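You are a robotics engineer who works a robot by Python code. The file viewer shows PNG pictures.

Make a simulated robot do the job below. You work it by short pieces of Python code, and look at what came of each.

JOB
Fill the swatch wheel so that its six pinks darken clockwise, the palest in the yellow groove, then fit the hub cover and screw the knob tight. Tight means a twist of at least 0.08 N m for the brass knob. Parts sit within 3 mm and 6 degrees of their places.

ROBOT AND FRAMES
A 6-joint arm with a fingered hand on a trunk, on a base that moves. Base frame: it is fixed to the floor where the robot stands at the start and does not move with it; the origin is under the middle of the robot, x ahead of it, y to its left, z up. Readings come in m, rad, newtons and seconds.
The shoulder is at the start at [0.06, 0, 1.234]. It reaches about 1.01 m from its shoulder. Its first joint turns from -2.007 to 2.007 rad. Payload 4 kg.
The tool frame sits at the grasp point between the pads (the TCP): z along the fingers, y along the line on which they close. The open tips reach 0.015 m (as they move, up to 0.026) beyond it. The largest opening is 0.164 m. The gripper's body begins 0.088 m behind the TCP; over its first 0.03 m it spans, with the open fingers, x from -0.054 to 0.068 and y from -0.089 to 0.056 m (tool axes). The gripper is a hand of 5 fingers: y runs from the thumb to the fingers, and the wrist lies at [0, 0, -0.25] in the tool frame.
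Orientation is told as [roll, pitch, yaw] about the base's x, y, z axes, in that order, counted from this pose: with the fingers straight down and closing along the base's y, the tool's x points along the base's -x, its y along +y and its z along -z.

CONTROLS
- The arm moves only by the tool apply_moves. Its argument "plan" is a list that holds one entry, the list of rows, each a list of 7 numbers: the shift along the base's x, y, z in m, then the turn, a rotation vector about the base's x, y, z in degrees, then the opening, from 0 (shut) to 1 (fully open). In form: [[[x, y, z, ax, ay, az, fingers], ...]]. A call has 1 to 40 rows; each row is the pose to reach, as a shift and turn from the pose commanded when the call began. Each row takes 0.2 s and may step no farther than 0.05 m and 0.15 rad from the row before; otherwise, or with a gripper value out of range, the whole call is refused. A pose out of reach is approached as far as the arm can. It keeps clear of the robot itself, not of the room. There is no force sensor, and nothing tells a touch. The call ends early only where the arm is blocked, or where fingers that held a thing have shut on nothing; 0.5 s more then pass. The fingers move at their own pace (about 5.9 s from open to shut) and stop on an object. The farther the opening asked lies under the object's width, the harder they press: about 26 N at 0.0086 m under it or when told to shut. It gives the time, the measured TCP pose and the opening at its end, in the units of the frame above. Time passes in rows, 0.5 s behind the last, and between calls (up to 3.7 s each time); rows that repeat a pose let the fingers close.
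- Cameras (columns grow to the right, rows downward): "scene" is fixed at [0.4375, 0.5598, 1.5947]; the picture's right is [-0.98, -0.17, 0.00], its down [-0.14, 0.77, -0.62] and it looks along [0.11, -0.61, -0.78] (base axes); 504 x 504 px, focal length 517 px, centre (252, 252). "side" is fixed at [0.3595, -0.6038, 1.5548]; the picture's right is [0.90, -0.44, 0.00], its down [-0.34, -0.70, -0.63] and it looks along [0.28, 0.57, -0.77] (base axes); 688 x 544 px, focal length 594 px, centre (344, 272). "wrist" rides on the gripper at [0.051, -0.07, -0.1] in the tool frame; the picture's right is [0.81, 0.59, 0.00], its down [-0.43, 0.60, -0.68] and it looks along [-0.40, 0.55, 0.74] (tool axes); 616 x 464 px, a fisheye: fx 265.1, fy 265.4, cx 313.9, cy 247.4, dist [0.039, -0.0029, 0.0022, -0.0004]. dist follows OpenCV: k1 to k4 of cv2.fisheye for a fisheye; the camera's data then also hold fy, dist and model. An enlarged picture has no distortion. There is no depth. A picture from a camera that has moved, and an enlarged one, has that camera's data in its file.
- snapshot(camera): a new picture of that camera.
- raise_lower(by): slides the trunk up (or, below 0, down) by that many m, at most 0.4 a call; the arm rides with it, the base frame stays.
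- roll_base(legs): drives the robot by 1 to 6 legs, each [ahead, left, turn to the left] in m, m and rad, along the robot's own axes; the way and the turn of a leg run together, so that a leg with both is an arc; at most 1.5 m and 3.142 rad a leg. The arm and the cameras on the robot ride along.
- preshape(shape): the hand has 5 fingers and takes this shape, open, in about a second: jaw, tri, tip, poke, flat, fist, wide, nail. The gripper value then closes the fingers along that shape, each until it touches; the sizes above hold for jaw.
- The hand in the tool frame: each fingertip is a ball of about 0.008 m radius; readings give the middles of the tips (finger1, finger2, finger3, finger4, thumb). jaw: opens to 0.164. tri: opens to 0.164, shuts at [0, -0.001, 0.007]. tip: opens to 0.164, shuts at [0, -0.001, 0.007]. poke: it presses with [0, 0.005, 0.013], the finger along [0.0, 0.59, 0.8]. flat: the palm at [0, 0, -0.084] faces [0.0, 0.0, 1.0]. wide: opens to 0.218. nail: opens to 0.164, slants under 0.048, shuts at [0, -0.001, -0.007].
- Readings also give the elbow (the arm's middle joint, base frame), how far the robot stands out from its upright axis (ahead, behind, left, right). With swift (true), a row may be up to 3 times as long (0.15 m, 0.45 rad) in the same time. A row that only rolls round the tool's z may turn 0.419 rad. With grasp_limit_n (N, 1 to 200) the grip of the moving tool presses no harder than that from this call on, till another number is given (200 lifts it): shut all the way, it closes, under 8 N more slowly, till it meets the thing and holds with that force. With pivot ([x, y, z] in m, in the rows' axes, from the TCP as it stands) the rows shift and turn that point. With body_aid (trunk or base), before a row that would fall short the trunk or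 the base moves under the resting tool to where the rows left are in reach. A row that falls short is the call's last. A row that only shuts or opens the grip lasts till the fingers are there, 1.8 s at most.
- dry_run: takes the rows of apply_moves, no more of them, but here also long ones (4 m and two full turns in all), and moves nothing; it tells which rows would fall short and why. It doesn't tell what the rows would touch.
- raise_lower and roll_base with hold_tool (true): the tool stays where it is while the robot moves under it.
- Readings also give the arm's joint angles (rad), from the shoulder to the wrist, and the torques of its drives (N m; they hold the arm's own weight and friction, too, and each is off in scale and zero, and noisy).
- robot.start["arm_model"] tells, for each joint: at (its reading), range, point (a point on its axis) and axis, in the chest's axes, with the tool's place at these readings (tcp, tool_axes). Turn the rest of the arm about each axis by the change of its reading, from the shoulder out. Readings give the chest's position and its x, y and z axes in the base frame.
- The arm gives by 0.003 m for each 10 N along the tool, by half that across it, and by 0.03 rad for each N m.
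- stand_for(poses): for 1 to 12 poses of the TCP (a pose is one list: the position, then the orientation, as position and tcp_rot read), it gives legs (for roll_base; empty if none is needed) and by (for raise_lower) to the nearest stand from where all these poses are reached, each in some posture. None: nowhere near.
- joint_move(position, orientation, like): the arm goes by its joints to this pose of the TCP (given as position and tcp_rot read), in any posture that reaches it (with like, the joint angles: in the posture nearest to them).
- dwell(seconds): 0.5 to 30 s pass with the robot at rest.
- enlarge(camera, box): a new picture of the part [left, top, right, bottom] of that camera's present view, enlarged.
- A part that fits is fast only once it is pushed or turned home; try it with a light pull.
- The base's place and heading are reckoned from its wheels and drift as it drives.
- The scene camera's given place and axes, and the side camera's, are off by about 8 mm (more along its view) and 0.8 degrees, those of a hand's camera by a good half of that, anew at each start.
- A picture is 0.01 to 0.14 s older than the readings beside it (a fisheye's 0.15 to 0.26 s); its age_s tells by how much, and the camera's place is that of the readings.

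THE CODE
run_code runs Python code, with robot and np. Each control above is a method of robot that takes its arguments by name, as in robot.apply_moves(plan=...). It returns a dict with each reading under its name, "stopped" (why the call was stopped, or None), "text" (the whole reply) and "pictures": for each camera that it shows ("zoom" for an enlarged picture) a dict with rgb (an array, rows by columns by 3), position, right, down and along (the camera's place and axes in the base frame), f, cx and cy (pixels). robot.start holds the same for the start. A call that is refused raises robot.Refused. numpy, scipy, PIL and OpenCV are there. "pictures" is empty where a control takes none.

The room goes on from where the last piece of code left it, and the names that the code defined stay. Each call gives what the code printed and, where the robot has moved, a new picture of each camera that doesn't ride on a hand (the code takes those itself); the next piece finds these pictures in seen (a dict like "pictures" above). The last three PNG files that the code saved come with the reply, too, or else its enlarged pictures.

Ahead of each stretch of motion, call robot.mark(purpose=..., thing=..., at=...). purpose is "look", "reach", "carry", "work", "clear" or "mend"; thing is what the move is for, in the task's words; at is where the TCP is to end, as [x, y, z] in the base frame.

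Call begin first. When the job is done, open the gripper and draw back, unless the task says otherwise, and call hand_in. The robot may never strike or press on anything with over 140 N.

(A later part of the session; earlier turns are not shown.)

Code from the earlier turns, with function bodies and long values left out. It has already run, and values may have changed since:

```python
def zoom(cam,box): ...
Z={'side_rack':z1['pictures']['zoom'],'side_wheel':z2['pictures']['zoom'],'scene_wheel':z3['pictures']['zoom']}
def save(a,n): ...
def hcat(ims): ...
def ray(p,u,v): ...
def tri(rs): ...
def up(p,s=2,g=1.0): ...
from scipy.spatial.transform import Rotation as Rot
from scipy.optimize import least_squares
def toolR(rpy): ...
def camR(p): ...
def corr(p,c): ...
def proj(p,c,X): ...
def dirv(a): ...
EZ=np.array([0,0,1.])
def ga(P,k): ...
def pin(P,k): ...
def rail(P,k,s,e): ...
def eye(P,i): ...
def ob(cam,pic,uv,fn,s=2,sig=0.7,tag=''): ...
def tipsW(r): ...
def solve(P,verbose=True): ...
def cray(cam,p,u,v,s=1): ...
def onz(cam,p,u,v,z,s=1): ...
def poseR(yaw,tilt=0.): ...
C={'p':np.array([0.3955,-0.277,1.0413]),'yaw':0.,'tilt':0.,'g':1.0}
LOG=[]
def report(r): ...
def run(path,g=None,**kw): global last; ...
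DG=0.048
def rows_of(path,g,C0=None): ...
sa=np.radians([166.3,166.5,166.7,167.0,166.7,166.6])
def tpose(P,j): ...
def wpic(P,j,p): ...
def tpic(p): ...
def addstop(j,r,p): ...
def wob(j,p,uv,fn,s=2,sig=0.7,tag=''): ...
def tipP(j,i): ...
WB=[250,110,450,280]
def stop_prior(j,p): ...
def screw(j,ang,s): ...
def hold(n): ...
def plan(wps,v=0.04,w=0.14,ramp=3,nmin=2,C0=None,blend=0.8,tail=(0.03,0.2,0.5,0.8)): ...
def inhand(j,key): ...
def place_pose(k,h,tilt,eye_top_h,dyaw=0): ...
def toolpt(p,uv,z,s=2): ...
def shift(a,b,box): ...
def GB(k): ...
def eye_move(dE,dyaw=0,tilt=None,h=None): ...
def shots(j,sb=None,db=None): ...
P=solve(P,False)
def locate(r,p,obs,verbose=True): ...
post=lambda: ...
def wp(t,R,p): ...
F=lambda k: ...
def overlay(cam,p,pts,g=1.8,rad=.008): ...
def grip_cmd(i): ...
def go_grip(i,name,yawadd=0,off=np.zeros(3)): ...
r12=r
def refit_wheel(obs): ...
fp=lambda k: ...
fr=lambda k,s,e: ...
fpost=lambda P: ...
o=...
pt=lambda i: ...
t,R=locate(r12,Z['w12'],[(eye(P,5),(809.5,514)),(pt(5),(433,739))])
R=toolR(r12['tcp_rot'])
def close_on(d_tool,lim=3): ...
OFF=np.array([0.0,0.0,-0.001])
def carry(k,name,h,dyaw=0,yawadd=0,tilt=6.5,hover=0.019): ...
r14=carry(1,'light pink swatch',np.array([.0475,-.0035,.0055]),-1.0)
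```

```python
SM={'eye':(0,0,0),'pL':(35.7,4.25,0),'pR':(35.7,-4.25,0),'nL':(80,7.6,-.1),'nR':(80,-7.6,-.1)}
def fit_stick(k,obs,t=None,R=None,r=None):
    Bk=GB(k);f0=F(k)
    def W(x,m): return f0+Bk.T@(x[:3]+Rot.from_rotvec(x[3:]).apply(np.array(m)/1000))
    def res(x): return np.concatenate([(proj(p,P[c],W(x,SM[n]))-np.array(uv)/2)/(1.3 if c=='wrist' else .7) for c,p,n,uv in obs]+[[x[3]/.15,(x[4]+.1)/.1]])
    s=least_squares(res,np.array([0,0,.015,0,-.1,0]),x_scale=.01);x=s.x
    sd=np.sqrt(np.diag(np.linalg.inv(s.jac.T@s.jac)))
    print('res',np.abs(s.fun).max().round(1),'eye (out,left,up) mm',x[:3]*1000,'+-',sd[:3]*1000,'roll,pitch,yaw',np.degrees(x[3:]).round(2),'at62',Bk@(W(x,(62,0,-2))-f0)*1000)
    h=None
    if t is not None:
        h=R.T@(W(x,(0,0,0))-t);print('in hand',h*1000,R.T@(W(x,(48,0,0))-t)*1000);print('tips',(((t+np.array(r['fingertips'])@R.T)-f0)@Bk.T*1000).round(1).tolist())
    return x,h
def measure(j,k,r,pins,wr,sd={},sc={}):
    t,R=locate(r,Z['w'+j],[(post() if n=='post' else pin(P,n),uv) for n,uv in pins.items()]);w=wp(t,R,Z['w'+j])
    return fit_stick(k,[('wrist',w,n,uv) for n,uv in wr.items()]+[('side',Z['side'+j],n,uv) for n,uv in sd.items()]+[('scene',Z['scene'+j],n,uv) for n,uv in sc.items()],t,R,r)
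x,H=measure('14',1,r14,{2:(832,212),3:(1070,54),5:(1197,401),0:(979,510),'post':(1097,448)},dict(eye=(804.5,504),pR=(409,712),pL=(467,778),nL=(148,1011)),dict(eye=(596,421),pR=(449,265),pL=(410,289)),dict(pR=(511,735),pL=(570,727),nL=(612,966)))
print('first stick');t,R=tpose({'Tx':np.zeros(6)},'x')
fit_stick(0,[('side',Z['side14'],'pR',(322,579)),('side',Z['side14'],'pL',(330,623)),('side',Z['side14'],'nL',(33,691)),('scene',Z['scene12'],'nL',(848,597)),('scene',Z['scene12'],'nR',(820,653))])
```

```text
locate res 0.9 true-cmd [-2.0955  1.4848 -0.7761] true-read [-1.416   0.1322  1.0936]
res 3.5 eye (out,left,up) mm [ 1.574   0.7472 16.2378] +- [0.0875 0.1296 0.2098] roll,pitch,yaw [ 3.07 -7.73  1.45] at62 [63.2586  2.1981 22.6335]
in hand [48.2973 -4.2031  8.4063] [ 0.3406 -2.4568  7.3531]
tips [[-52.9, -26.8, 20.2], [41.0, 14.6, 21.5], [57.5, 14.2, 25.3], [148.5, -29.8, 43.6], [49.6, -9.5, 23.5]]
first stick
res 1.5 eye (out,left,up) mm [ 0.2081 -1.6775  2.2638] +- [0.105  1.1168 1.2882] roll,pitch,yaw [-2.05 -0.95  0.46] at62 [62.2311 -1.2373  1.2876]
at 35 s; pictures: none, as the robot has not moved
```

```python
for k,uv in {3:(799,502),4:(764,583),5:(649,603),0:(569,543),2:(720,441)}.items(): print(k,proj(Z['side14'],P['side'],pin(P,k))*2-uv)
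for k,uv in {0:(626,517),1:(531,573),2:(430,535),3:(427,444)}.items(): print(k,proj(Z['scene11'],P['scene'],pin(P,k))*2-uv)
sd=dict(eye=(596,421),pR=(449,265),pL=(410,289));sc=dict(pR=(511,735),pL=(570,727),nL=(612,966))
fit_stick(1,[('side',Z['side14'],n,uv) for n,uv in sd.items()]+[('scene',Z['scene14'],n,uv) for n,uv in sc.items()])
measure('14',1,r14,{2:(832,212),3:(1070,54),5:(1197,401),0:(979,510),'post':(1097,448)},dict(eye=(804.5,504),pR=(409,712),pL=(467,778),nL=(148,1011)))
Z['scene14c']=zoom('scene',[150,285,215,350]);save(up(Z['scene14c'],2,1.6),'a.png')
Z['side14c']=zoom('side',[275,165,355,228]);save(up(Z['side14c'],2,1.8),'b.png')
for c,r in LOG: print(r['time_s'],((np.array(r['position'])-c['p'])*1000).round(1),r['chest position'],r['robot x, y, heading'])
```

```text
3 [-1.3801  0.4899]
4 [-0.3976  0.5783]
5 [-0.2413  0.4033]
0 [ 0.8293 -1.5355]
2 [-1.472   1.0527]
0 [ 0.3211 -0.8674]
1 [-0.0545 -0.3673]
2 [1.0192 1.0967]
3 [0.8499 0.3487]
res 1.3 eye (out,left,up) mm [ 1.0236  0.59   16.0785] +- [0.1402 0.1948 0.3022] roll,pitch,yaw [ 3.34 -7.28  1.64] at62 [62.7505  2.2465 21.9985]
locate res 0.9 true-cmd [-2.0955  1.4848 -0.7761] true-read [-1.416   0.1322  1.0936]
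res 0.5 eye (out,left,up) mm [ 1.6835 -0.5647 19.2046] +- [0.3141 0.7055 1.2299] roll,pitch,yaw [ 2.42 -5.42  2.27] at62 [63.5451  1.8473 23.1182]
in hand [47.8327 -5.5133  5.4734] [-0.0937 -3.0028  6.3427]
tips [[-52.9, -26.8, 20.2], [41.0, 14.6, 21.5], [57.5, 14.2, 25.3], [148.5, -29.8, 43.6], [49.6, -9.5, 23.5]]
7.5 [ 0.4  3.  -1. ] [0.0028, -0.0009, 1.2335] [0.0003, 0.0015, -0.0]
8.9 [ 1.2  0.5 -1.2] [0.0029, -0.0009, 1.2335] [0.0003, 0.0015, -0.0]
10.2 [ 1.7  0.3 -1.6] [0.0029, -0.0009, 1.2335] [0.0003, 0.0015, -0.0]
11.9 [ 2.4  0.9 -0.9] [0.0029, -0.0009, 1.2335] [0.0003, 0.0015, -0.0]
16.5 [ 1.2  1.6 -0.5] [0.0017, 0.0015, 1.234] [0.0003, 0.0015, -0.0]
17.8 [-0.2  0.9 -0.4] [0.0017, 0.0016, 1.234] [0.0003, 0.0015, -0.0]
18.9 [ 0.4 -0.7 -0.6] [0.0017, 0.0015, 1.234] [0.0003, 0.0015, -0.0]
20.6 [-0.1 -0.3 -0.5] [0.0017, 0.0015, 1.234] [0.0003, 0.0015, -0.0]
22.5 [-0.7 -0.5 -1.1] [0.0015, 0.0011, 1.2339] [0.0003, 0.0015, -0.0]
23.6 [-0.5 -0.2 -2. ] [0.0017, 0.0017, 1.234] [0.0003, 0.0016, -0.0]
28.6 [ 0.4 -0.9 -0.7] [0.002, -0.0013, 1.2334] [0.0003, 0.0015, -0.0]
29.5 [0.6 0.4 0.4] [0.0019, -0.0013, 1.2334] [0.0003, 0.0015, -0.0]
34.9 [-0.7  1.4 -1.9] [0.0023, 0.0016, 1.2334] [0.0003, 0.0015, -0.0]
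at 35 s; pictures: a.png, b.png
```

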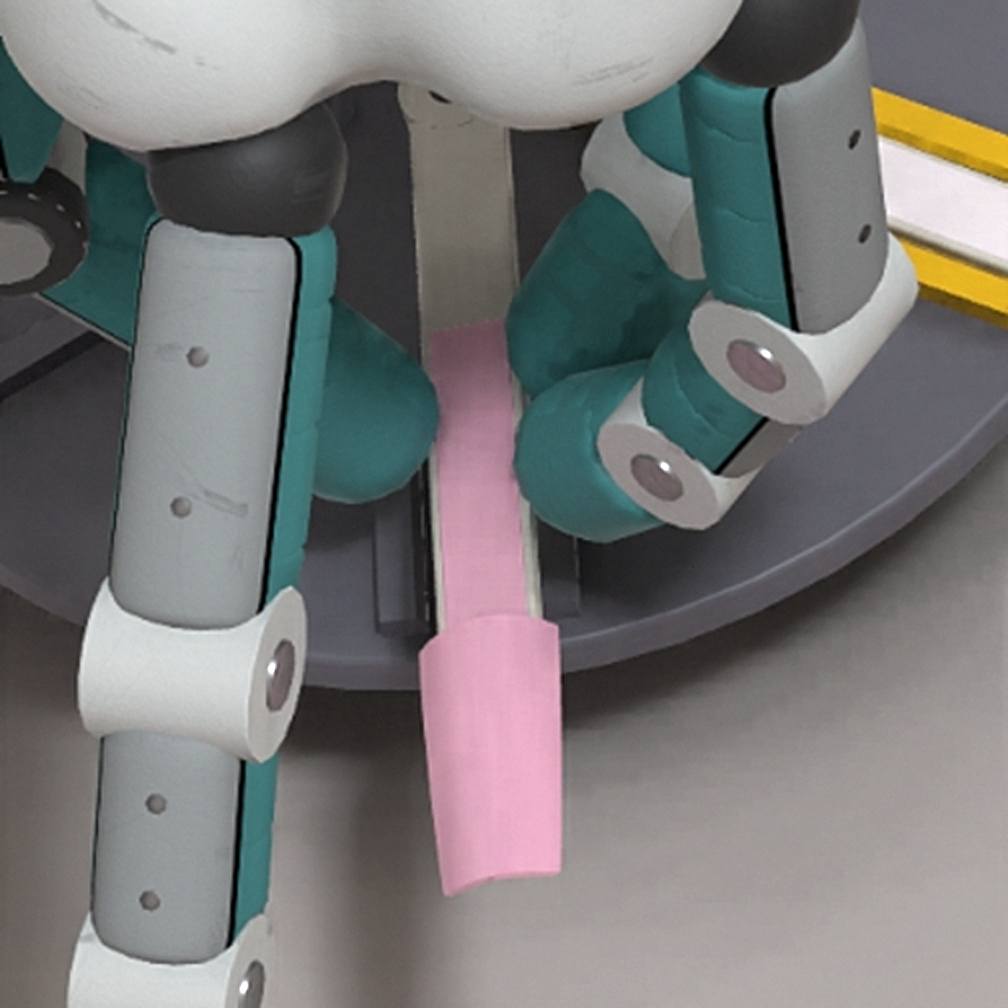

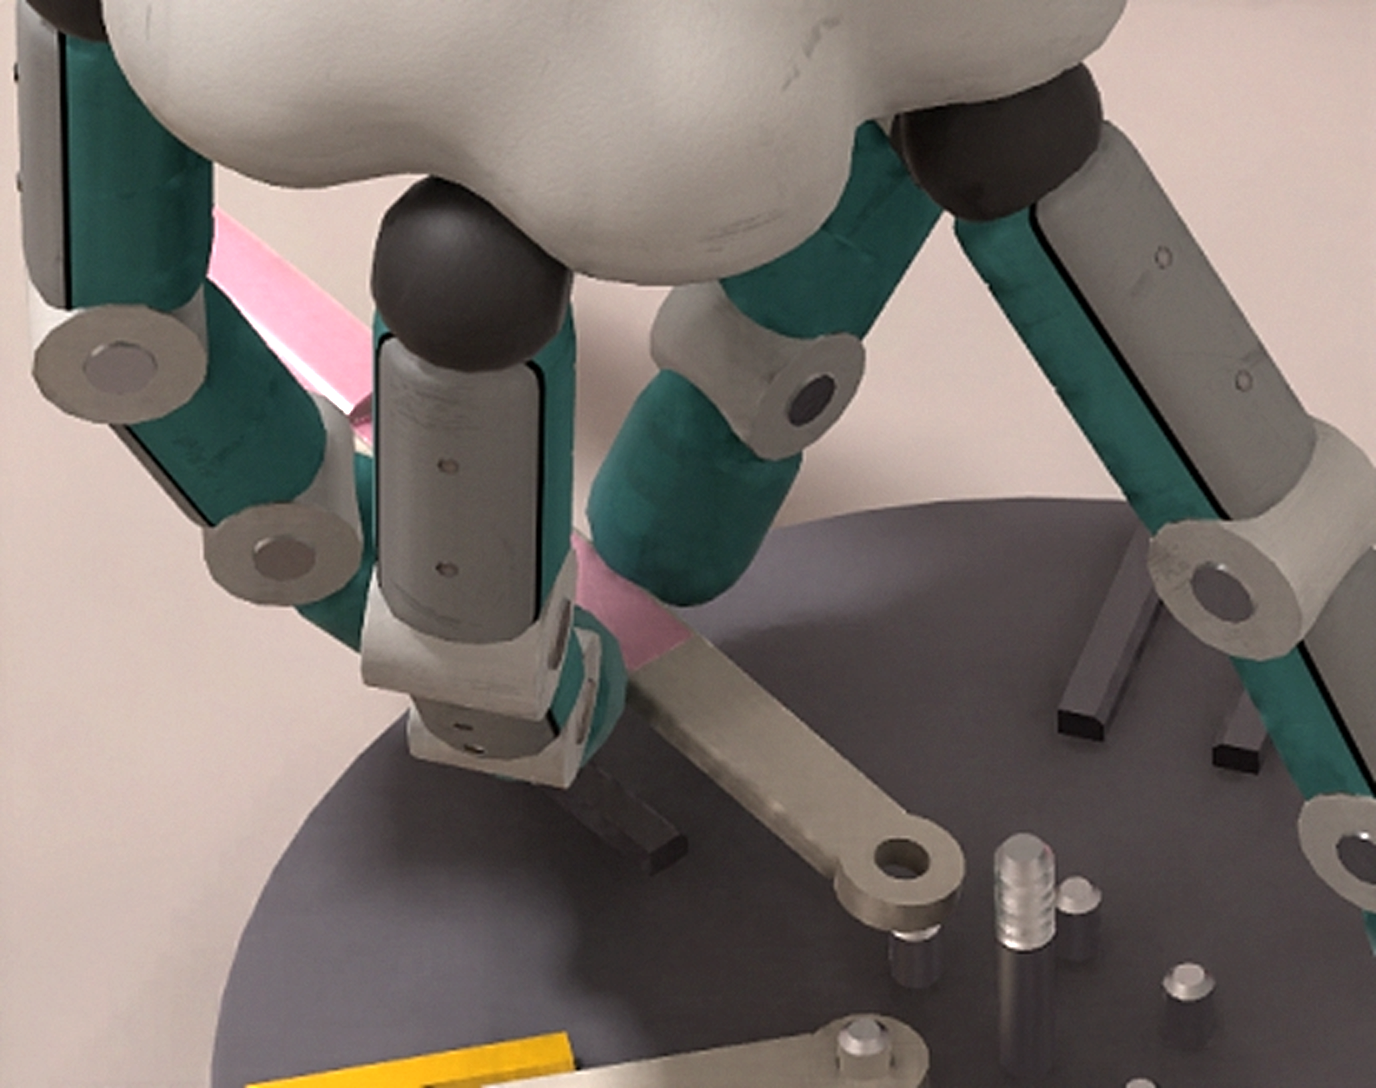

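```python
def insert(k,d_out,d_left,dyaw,dz,first=.002):
    a=GB(k).T@np.array([d_out,d_left,-first]);b=GB(k).T@np.array([d_out,d_left,-dz])
    return run(plan([eye_move(a,dyaw),eye_move(b,dyaw)],v=0.002,w=0.02,ramp=1,tail=(0.01,0.1,0.5),blend=0.3))
r15=insert(1,-.0012,-.00065,-1.55,.008)
shots('15',[150,270,234,354])
```

```text
t 36.4 stopped None pos [0.6418, 0.1165, 0.819] err mm [ 1.1484  0.0586 -0.7697] rot err [-0.11  0.09 -0.02] open 0.0096
   q [-0.15, 1.051, 0.0, 1.47, 0.188, 0.642, 2.885] tau [0.43, -23.44, -1.89, -6.58, 0.17, 0.02, -0.01]
at 36 s; pictures: scene, side, a.png, b.png, c.png
```

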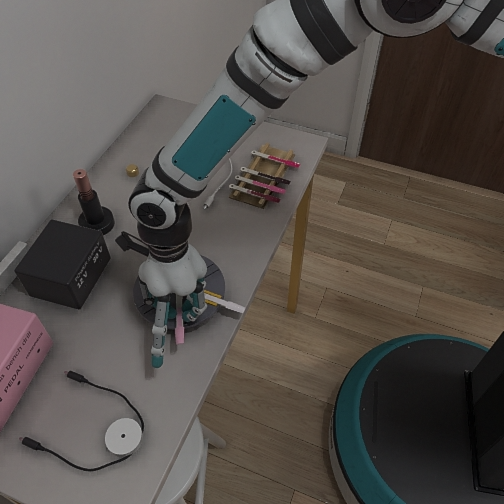

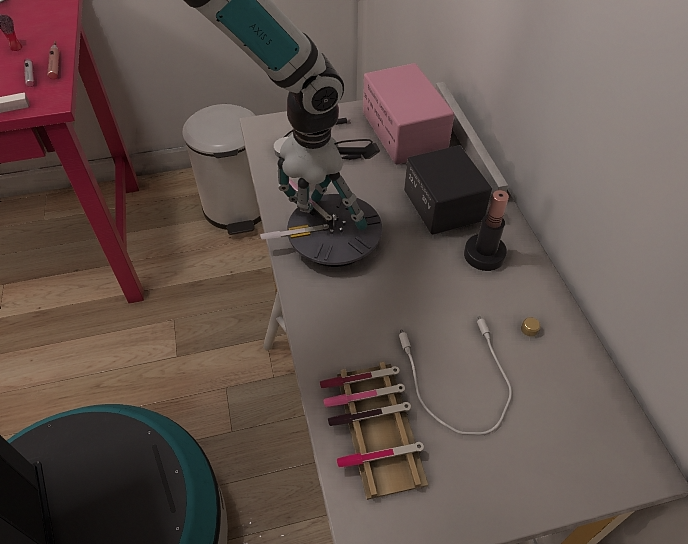

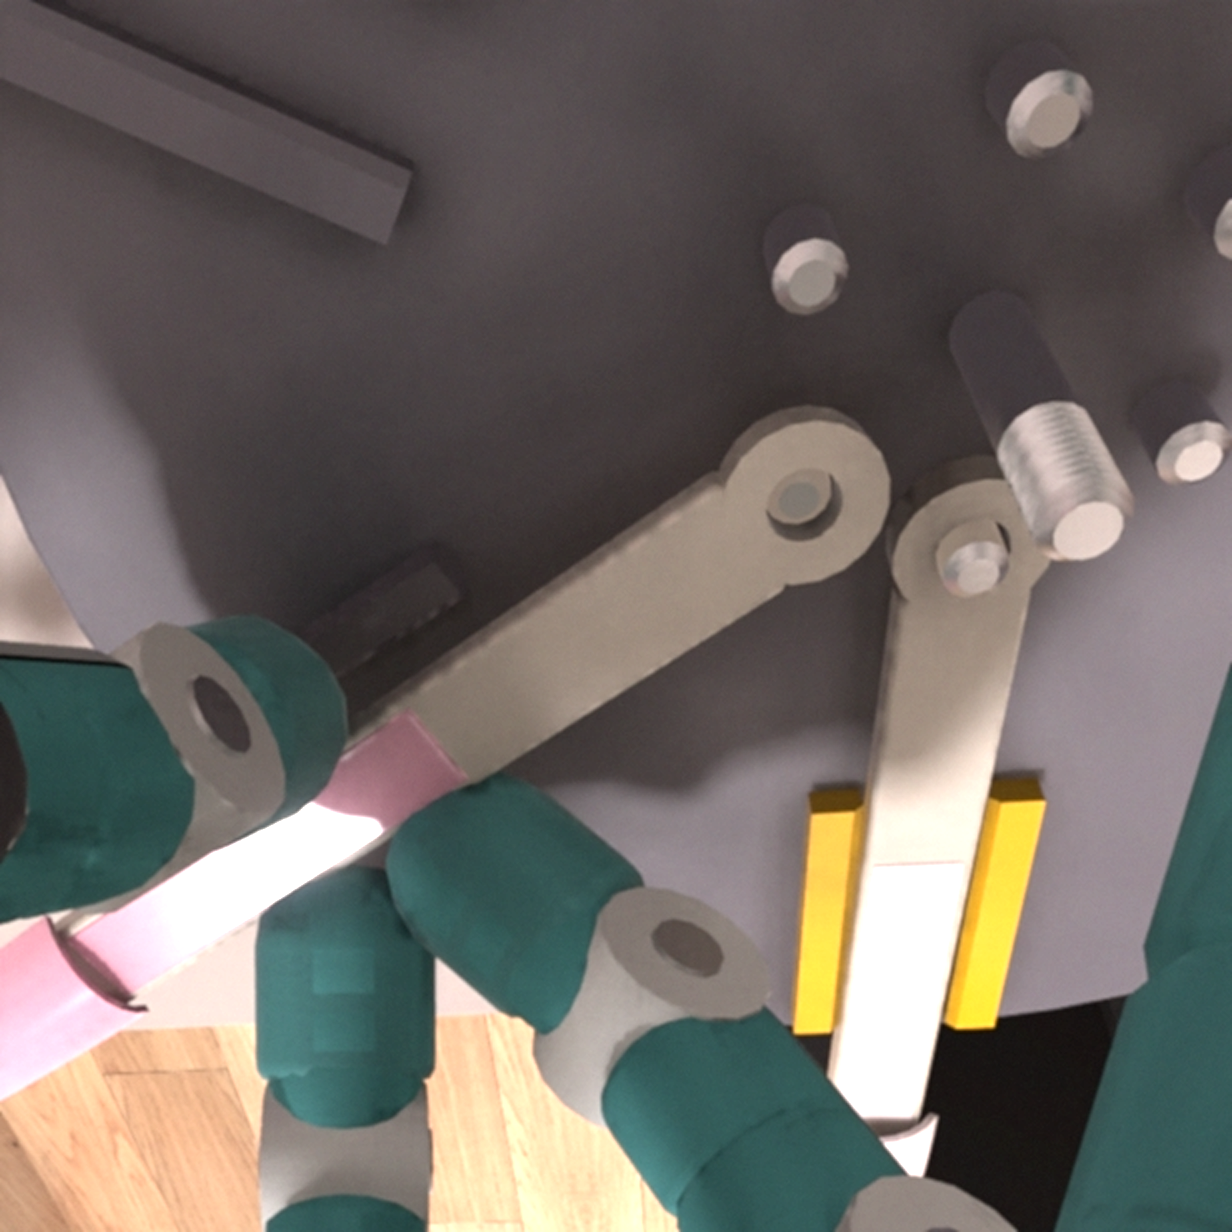

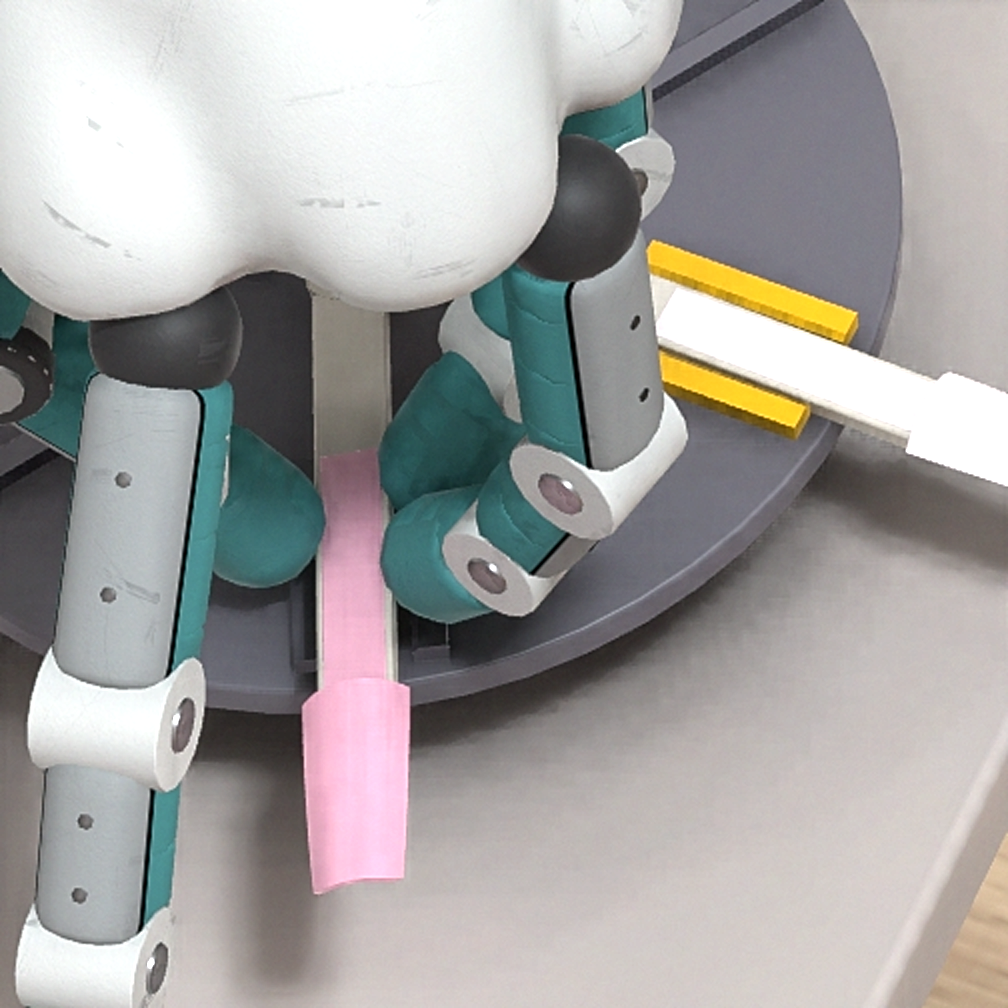

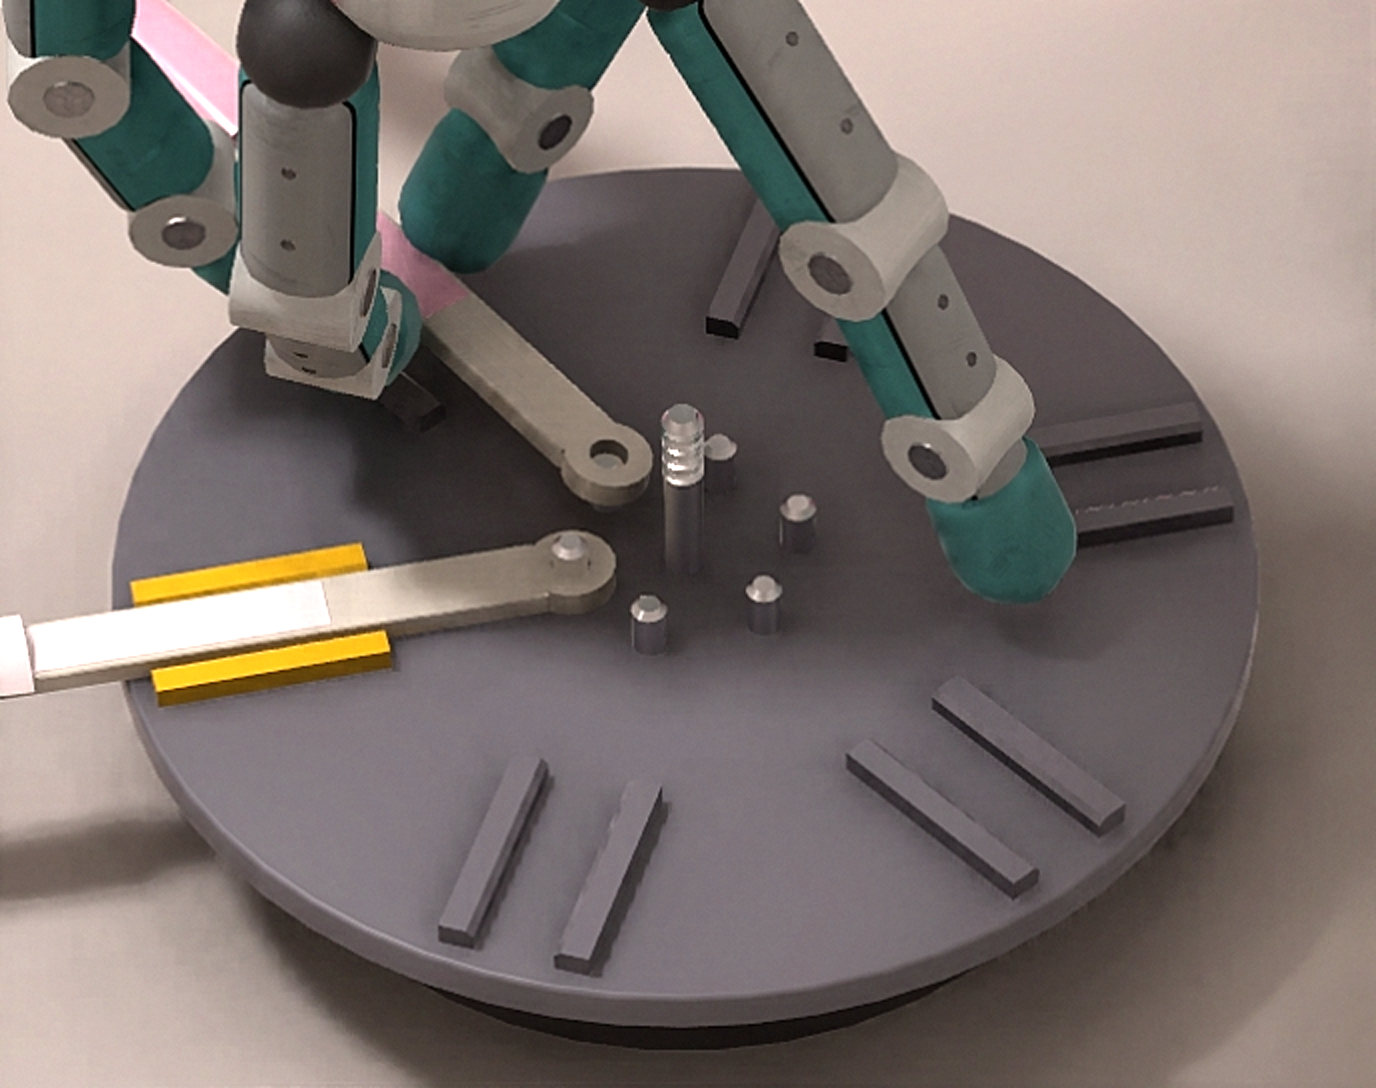

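```python
sd=dict(eye=(608,454),pR=(469,292),pL=(429,317));sc=dict(pR=(321,457),pL=(378,450),nL=(410,687),nR=(302,704))
fit_stick(1,[('side',Z['side15'],n,uv) for n,uv in sd.items()]+[('scene',Z['scene15'],n,uv) for n,uv in sc.items()])
x,H=measure('15',1,r15,{2:(812,283),3:(1055,120),5:(1199,460),0:(976,574),1:(799,498),'post':(1089,529)},dict(eye=(804.5,504),pR=(409,712),pL=(467,778),nL=(148,1011)),sd,sc)
print(proj(Z['scene15'],P['scene'],rail(P,1,1,1))*2,proj(Z['scene15'],P['scene'],rail(P,1,-1,1))*2)
```

```text
res 1.8 eye (out,left,up) mm [ 0.2325 -0.8865  8.9005] +- [0.1396 0.1876 0.281 ] roll,pitch,yaw [ 4.   -7.87  0.11] at62 [61.9217 -0.9206 15.4152]
locate res 0.9 true-cmd [-1.1925  0.5169  0.1101] true-read [-2.3409  0.4583  0.8798]
res 2.1 eye (out,left,up) mm [-0.0724 -0.4708  9.607 ] +- [0.0871 0.1255 0.1966] roll,pitch,yaw [ 3.84 -7.08 -0.23] at62 [61.7008 -0.8409 15.2587]
in hand [47.4822 -4.3503  8.0159] [-0.4824 -2.5715  7.5319]
tips [[-56.2, -26.2, 13.1], [39.0, 12.3, 14.4], [55.5, 11.5, 18.2], [145.1, -35.4, 36.4], [46.9, -12.0, 16.3]]
[431.1084 644.8099] [311.1859 657.7137]
at 36 s; pictures: none, as the robot has not moved
```

```python
def trim(k,d_out,d_left,dyaw,dz):
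    q=eye_move(GB(k).T@np.array([d_out,d_left,-dz]),dyaw)
    return run(plan([q],v=0.002,w=0.02,ramp=1,tail=(0.02,0.3)))
r16=trim(1,0,.0005,0.2,.0013)
shots('16',[150,270,234,354])
def crop(p,c,h=250,g=1.6):
    a=up(p,2,g);return a[max(0,c[1]-h):c[1]+h,max(0,c[0]-h):c[0]+h]
print('scene shift',shift(Z['scene15'],Z['scene16'],(280,730,430,910)),'side shift',shift(Z['side15'],Z['side16'],(380,40,620,260)))
```

```text
t 37.1 stopped None pos [0.6401, 0.1167, 0.8179] err mm [ 0.0784  0.4623 -0.5697] rot err [-0.11  0.09 -0.22] open 0.0096
   q [-0.152, 1.051, 0.0, 1.473, 0.188, 0.639, 2.885] tau [-0.1, -24.21, -1.79, -6.14, 0.19, 0.07, 0.04]
scene shift [13.3456  8.7447] side shift [-5.7896  5.966 ]
at 37 s; pictures: scene, side, a.png, b.png, c.png
```

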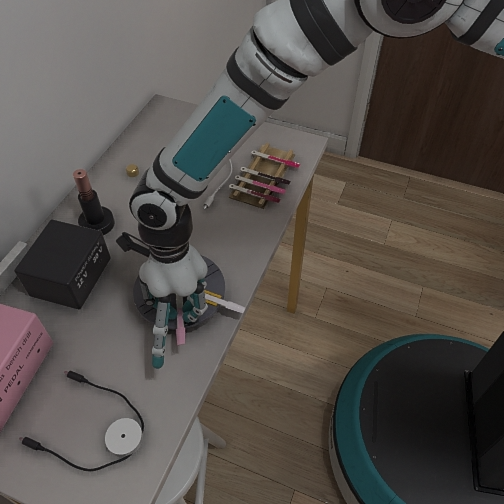

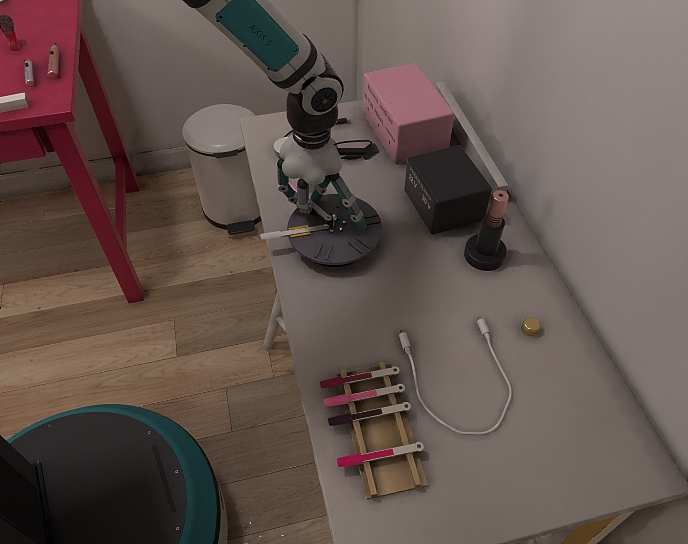

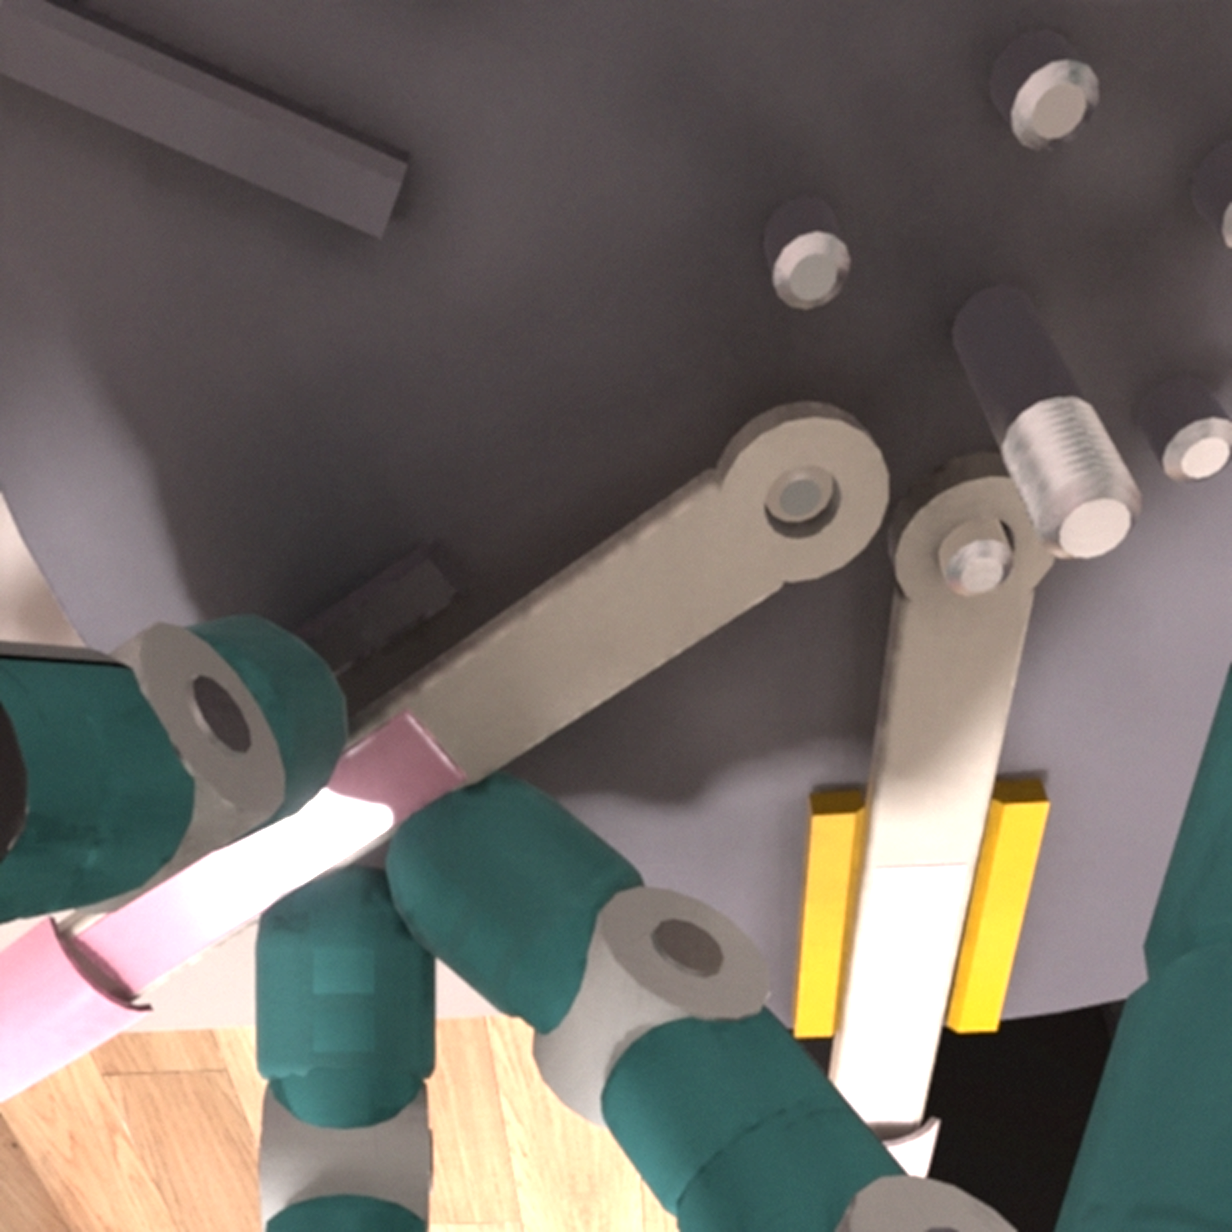

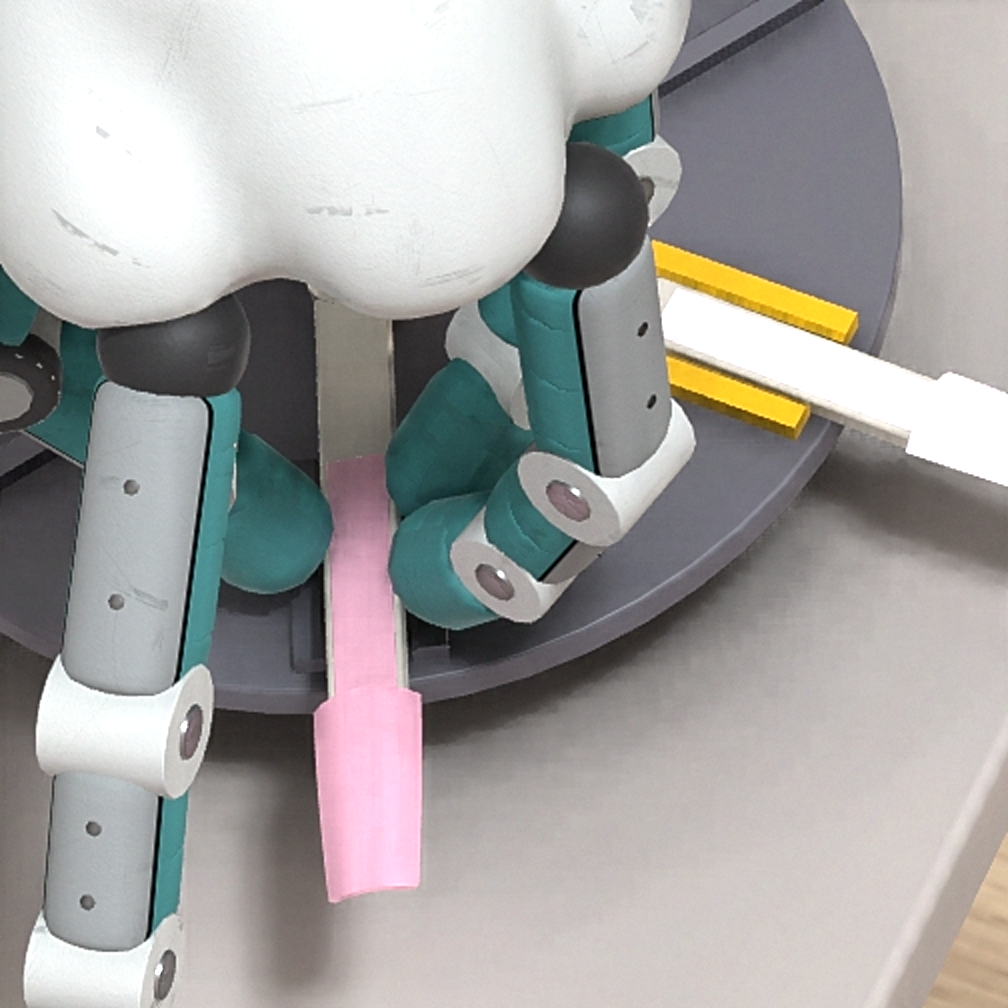

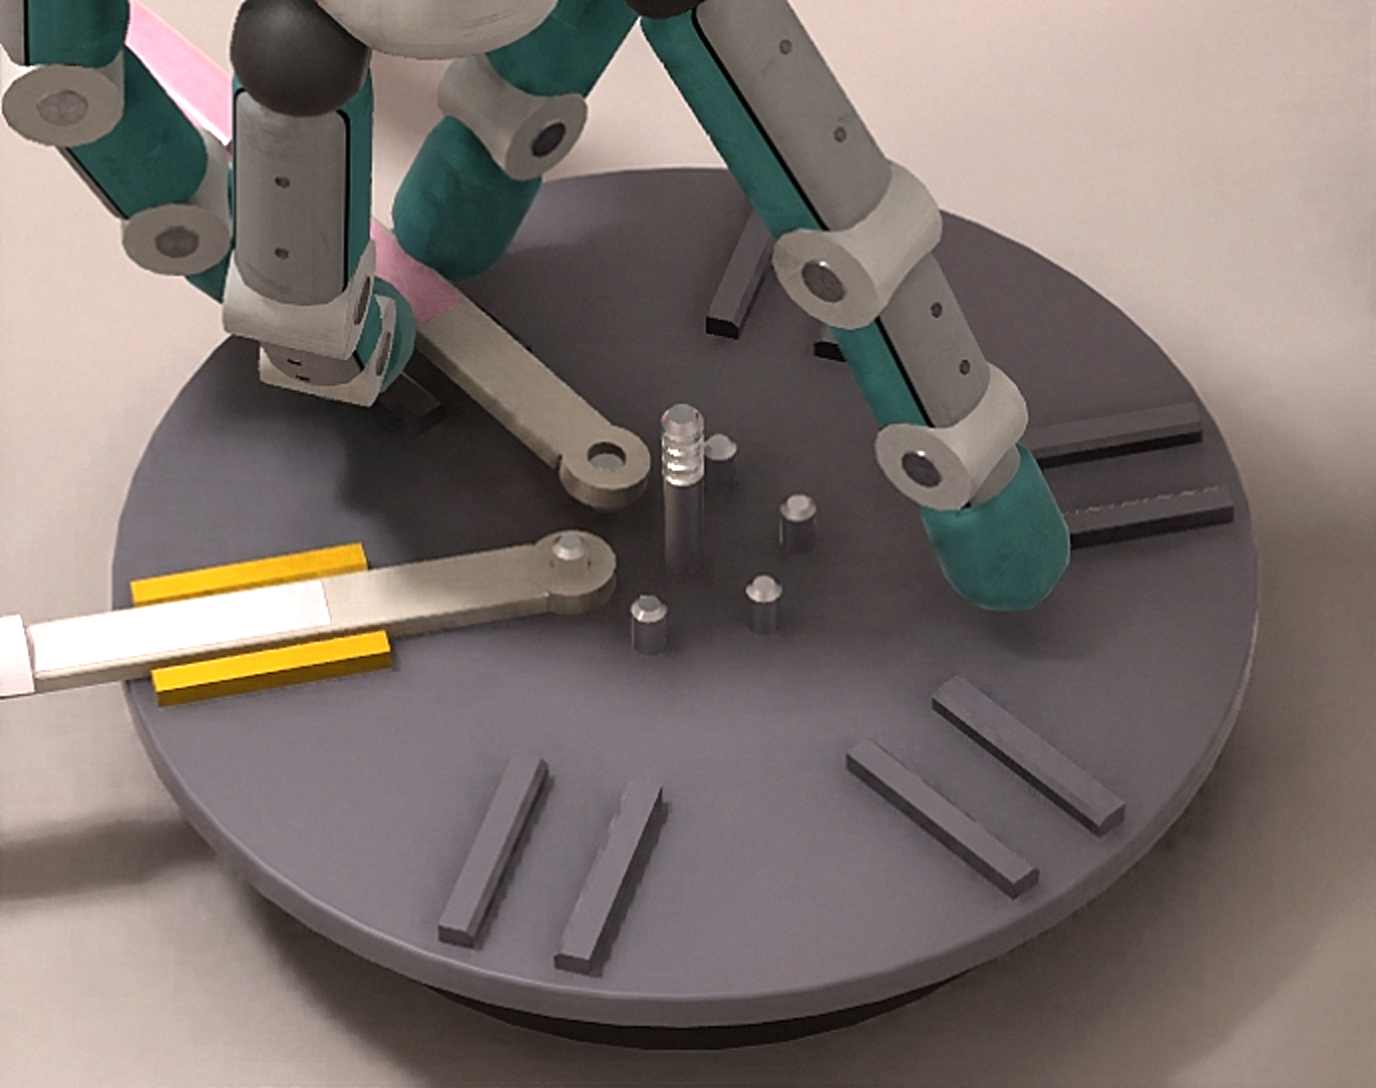

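```python
sd=dict(eye=(605,457),pR=(463,298),pL=(423,323));sc=dict(pR=(327,463),pL=(385,456),nL=(421,696),nR=(314,713))
x,_=fit_stick(1,[('side',Z['side16'],n,uv) for n,uv in sd.items()]+[('scene',Z['scene16'],n,uv) for n,uv in sc.items()])
x2,H=measure('16',1,r16,{2:(814,277),3:(1060,111),5:(1205,457),0:(980,572),1:(800,495),'post':(1096,528)},dict(eye=(802.5,501),pR=(408,712),pL=(467,778),nL=(152,1009)),sd,sc)
def release(k,d_left=0,dyaw=0,dz=0):
    q=eye_move(GB(k).T@np.array([0,d_left,-dz]),dyaw);q=np.r_[q[0],q[1],q[2]]
    if d_left==0 and dyaw==0 and dz==0: return run(np.array([q]),0.105)
    return run(np.array([q,q]),[0,0.105])
r17=release(1,0,-0.4)
shots('17',[150,270,234,354])
```

```text
res 1.6 eye (out,left,up) mm [ 0.6331 -0.5492  8.3515] +- [0.1381 0.1876 0.2822] roll,pitch,yaw [ 3.43 -6.96  0.8 ] at62 [62.412   0.2125 13.9004]
locate res 0.8 true-cmd [-1.3819  0.8595  0.2009] true-read [-1.4602  0.3972  0.7706]
res 2.0 eye (out,left,up) mm [ 0.3107 -0.2043  8.9546] +- [0.0861 0.1253 0.1971] roll,pitch,yaw [ 3.25 -6.2   0.5 ] at62 [62.1615  0.2585 13.6734]
in hand [47.3767 -4.833   7.5408] [-0.5605 -2.3839  7.7015]
tips [[-55.8, -25.5, 12.0], [39.4, 13.1, 13.2], [55.9, 12.2, 17.0], [145.5, -34.7, 35.0], [46.6, -10.2, 14.5]]
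t 38.7 stopped None pos [0.6416, 0.1175, 0.8182] err mm [ 1.2747  1.148  -0.2697] rot err [-0.11  0.09  0.18] open 0.0163
   q [-0.15, 1.056, 0.0, 1.463, 0.188, 0.642, 2.887] tau [-0.11, -24.07, -1.91, -6.31, 0.2, 0.02, 0.03]
at 39 s; pictures: scene, side, a.png, b.png, c.png
```

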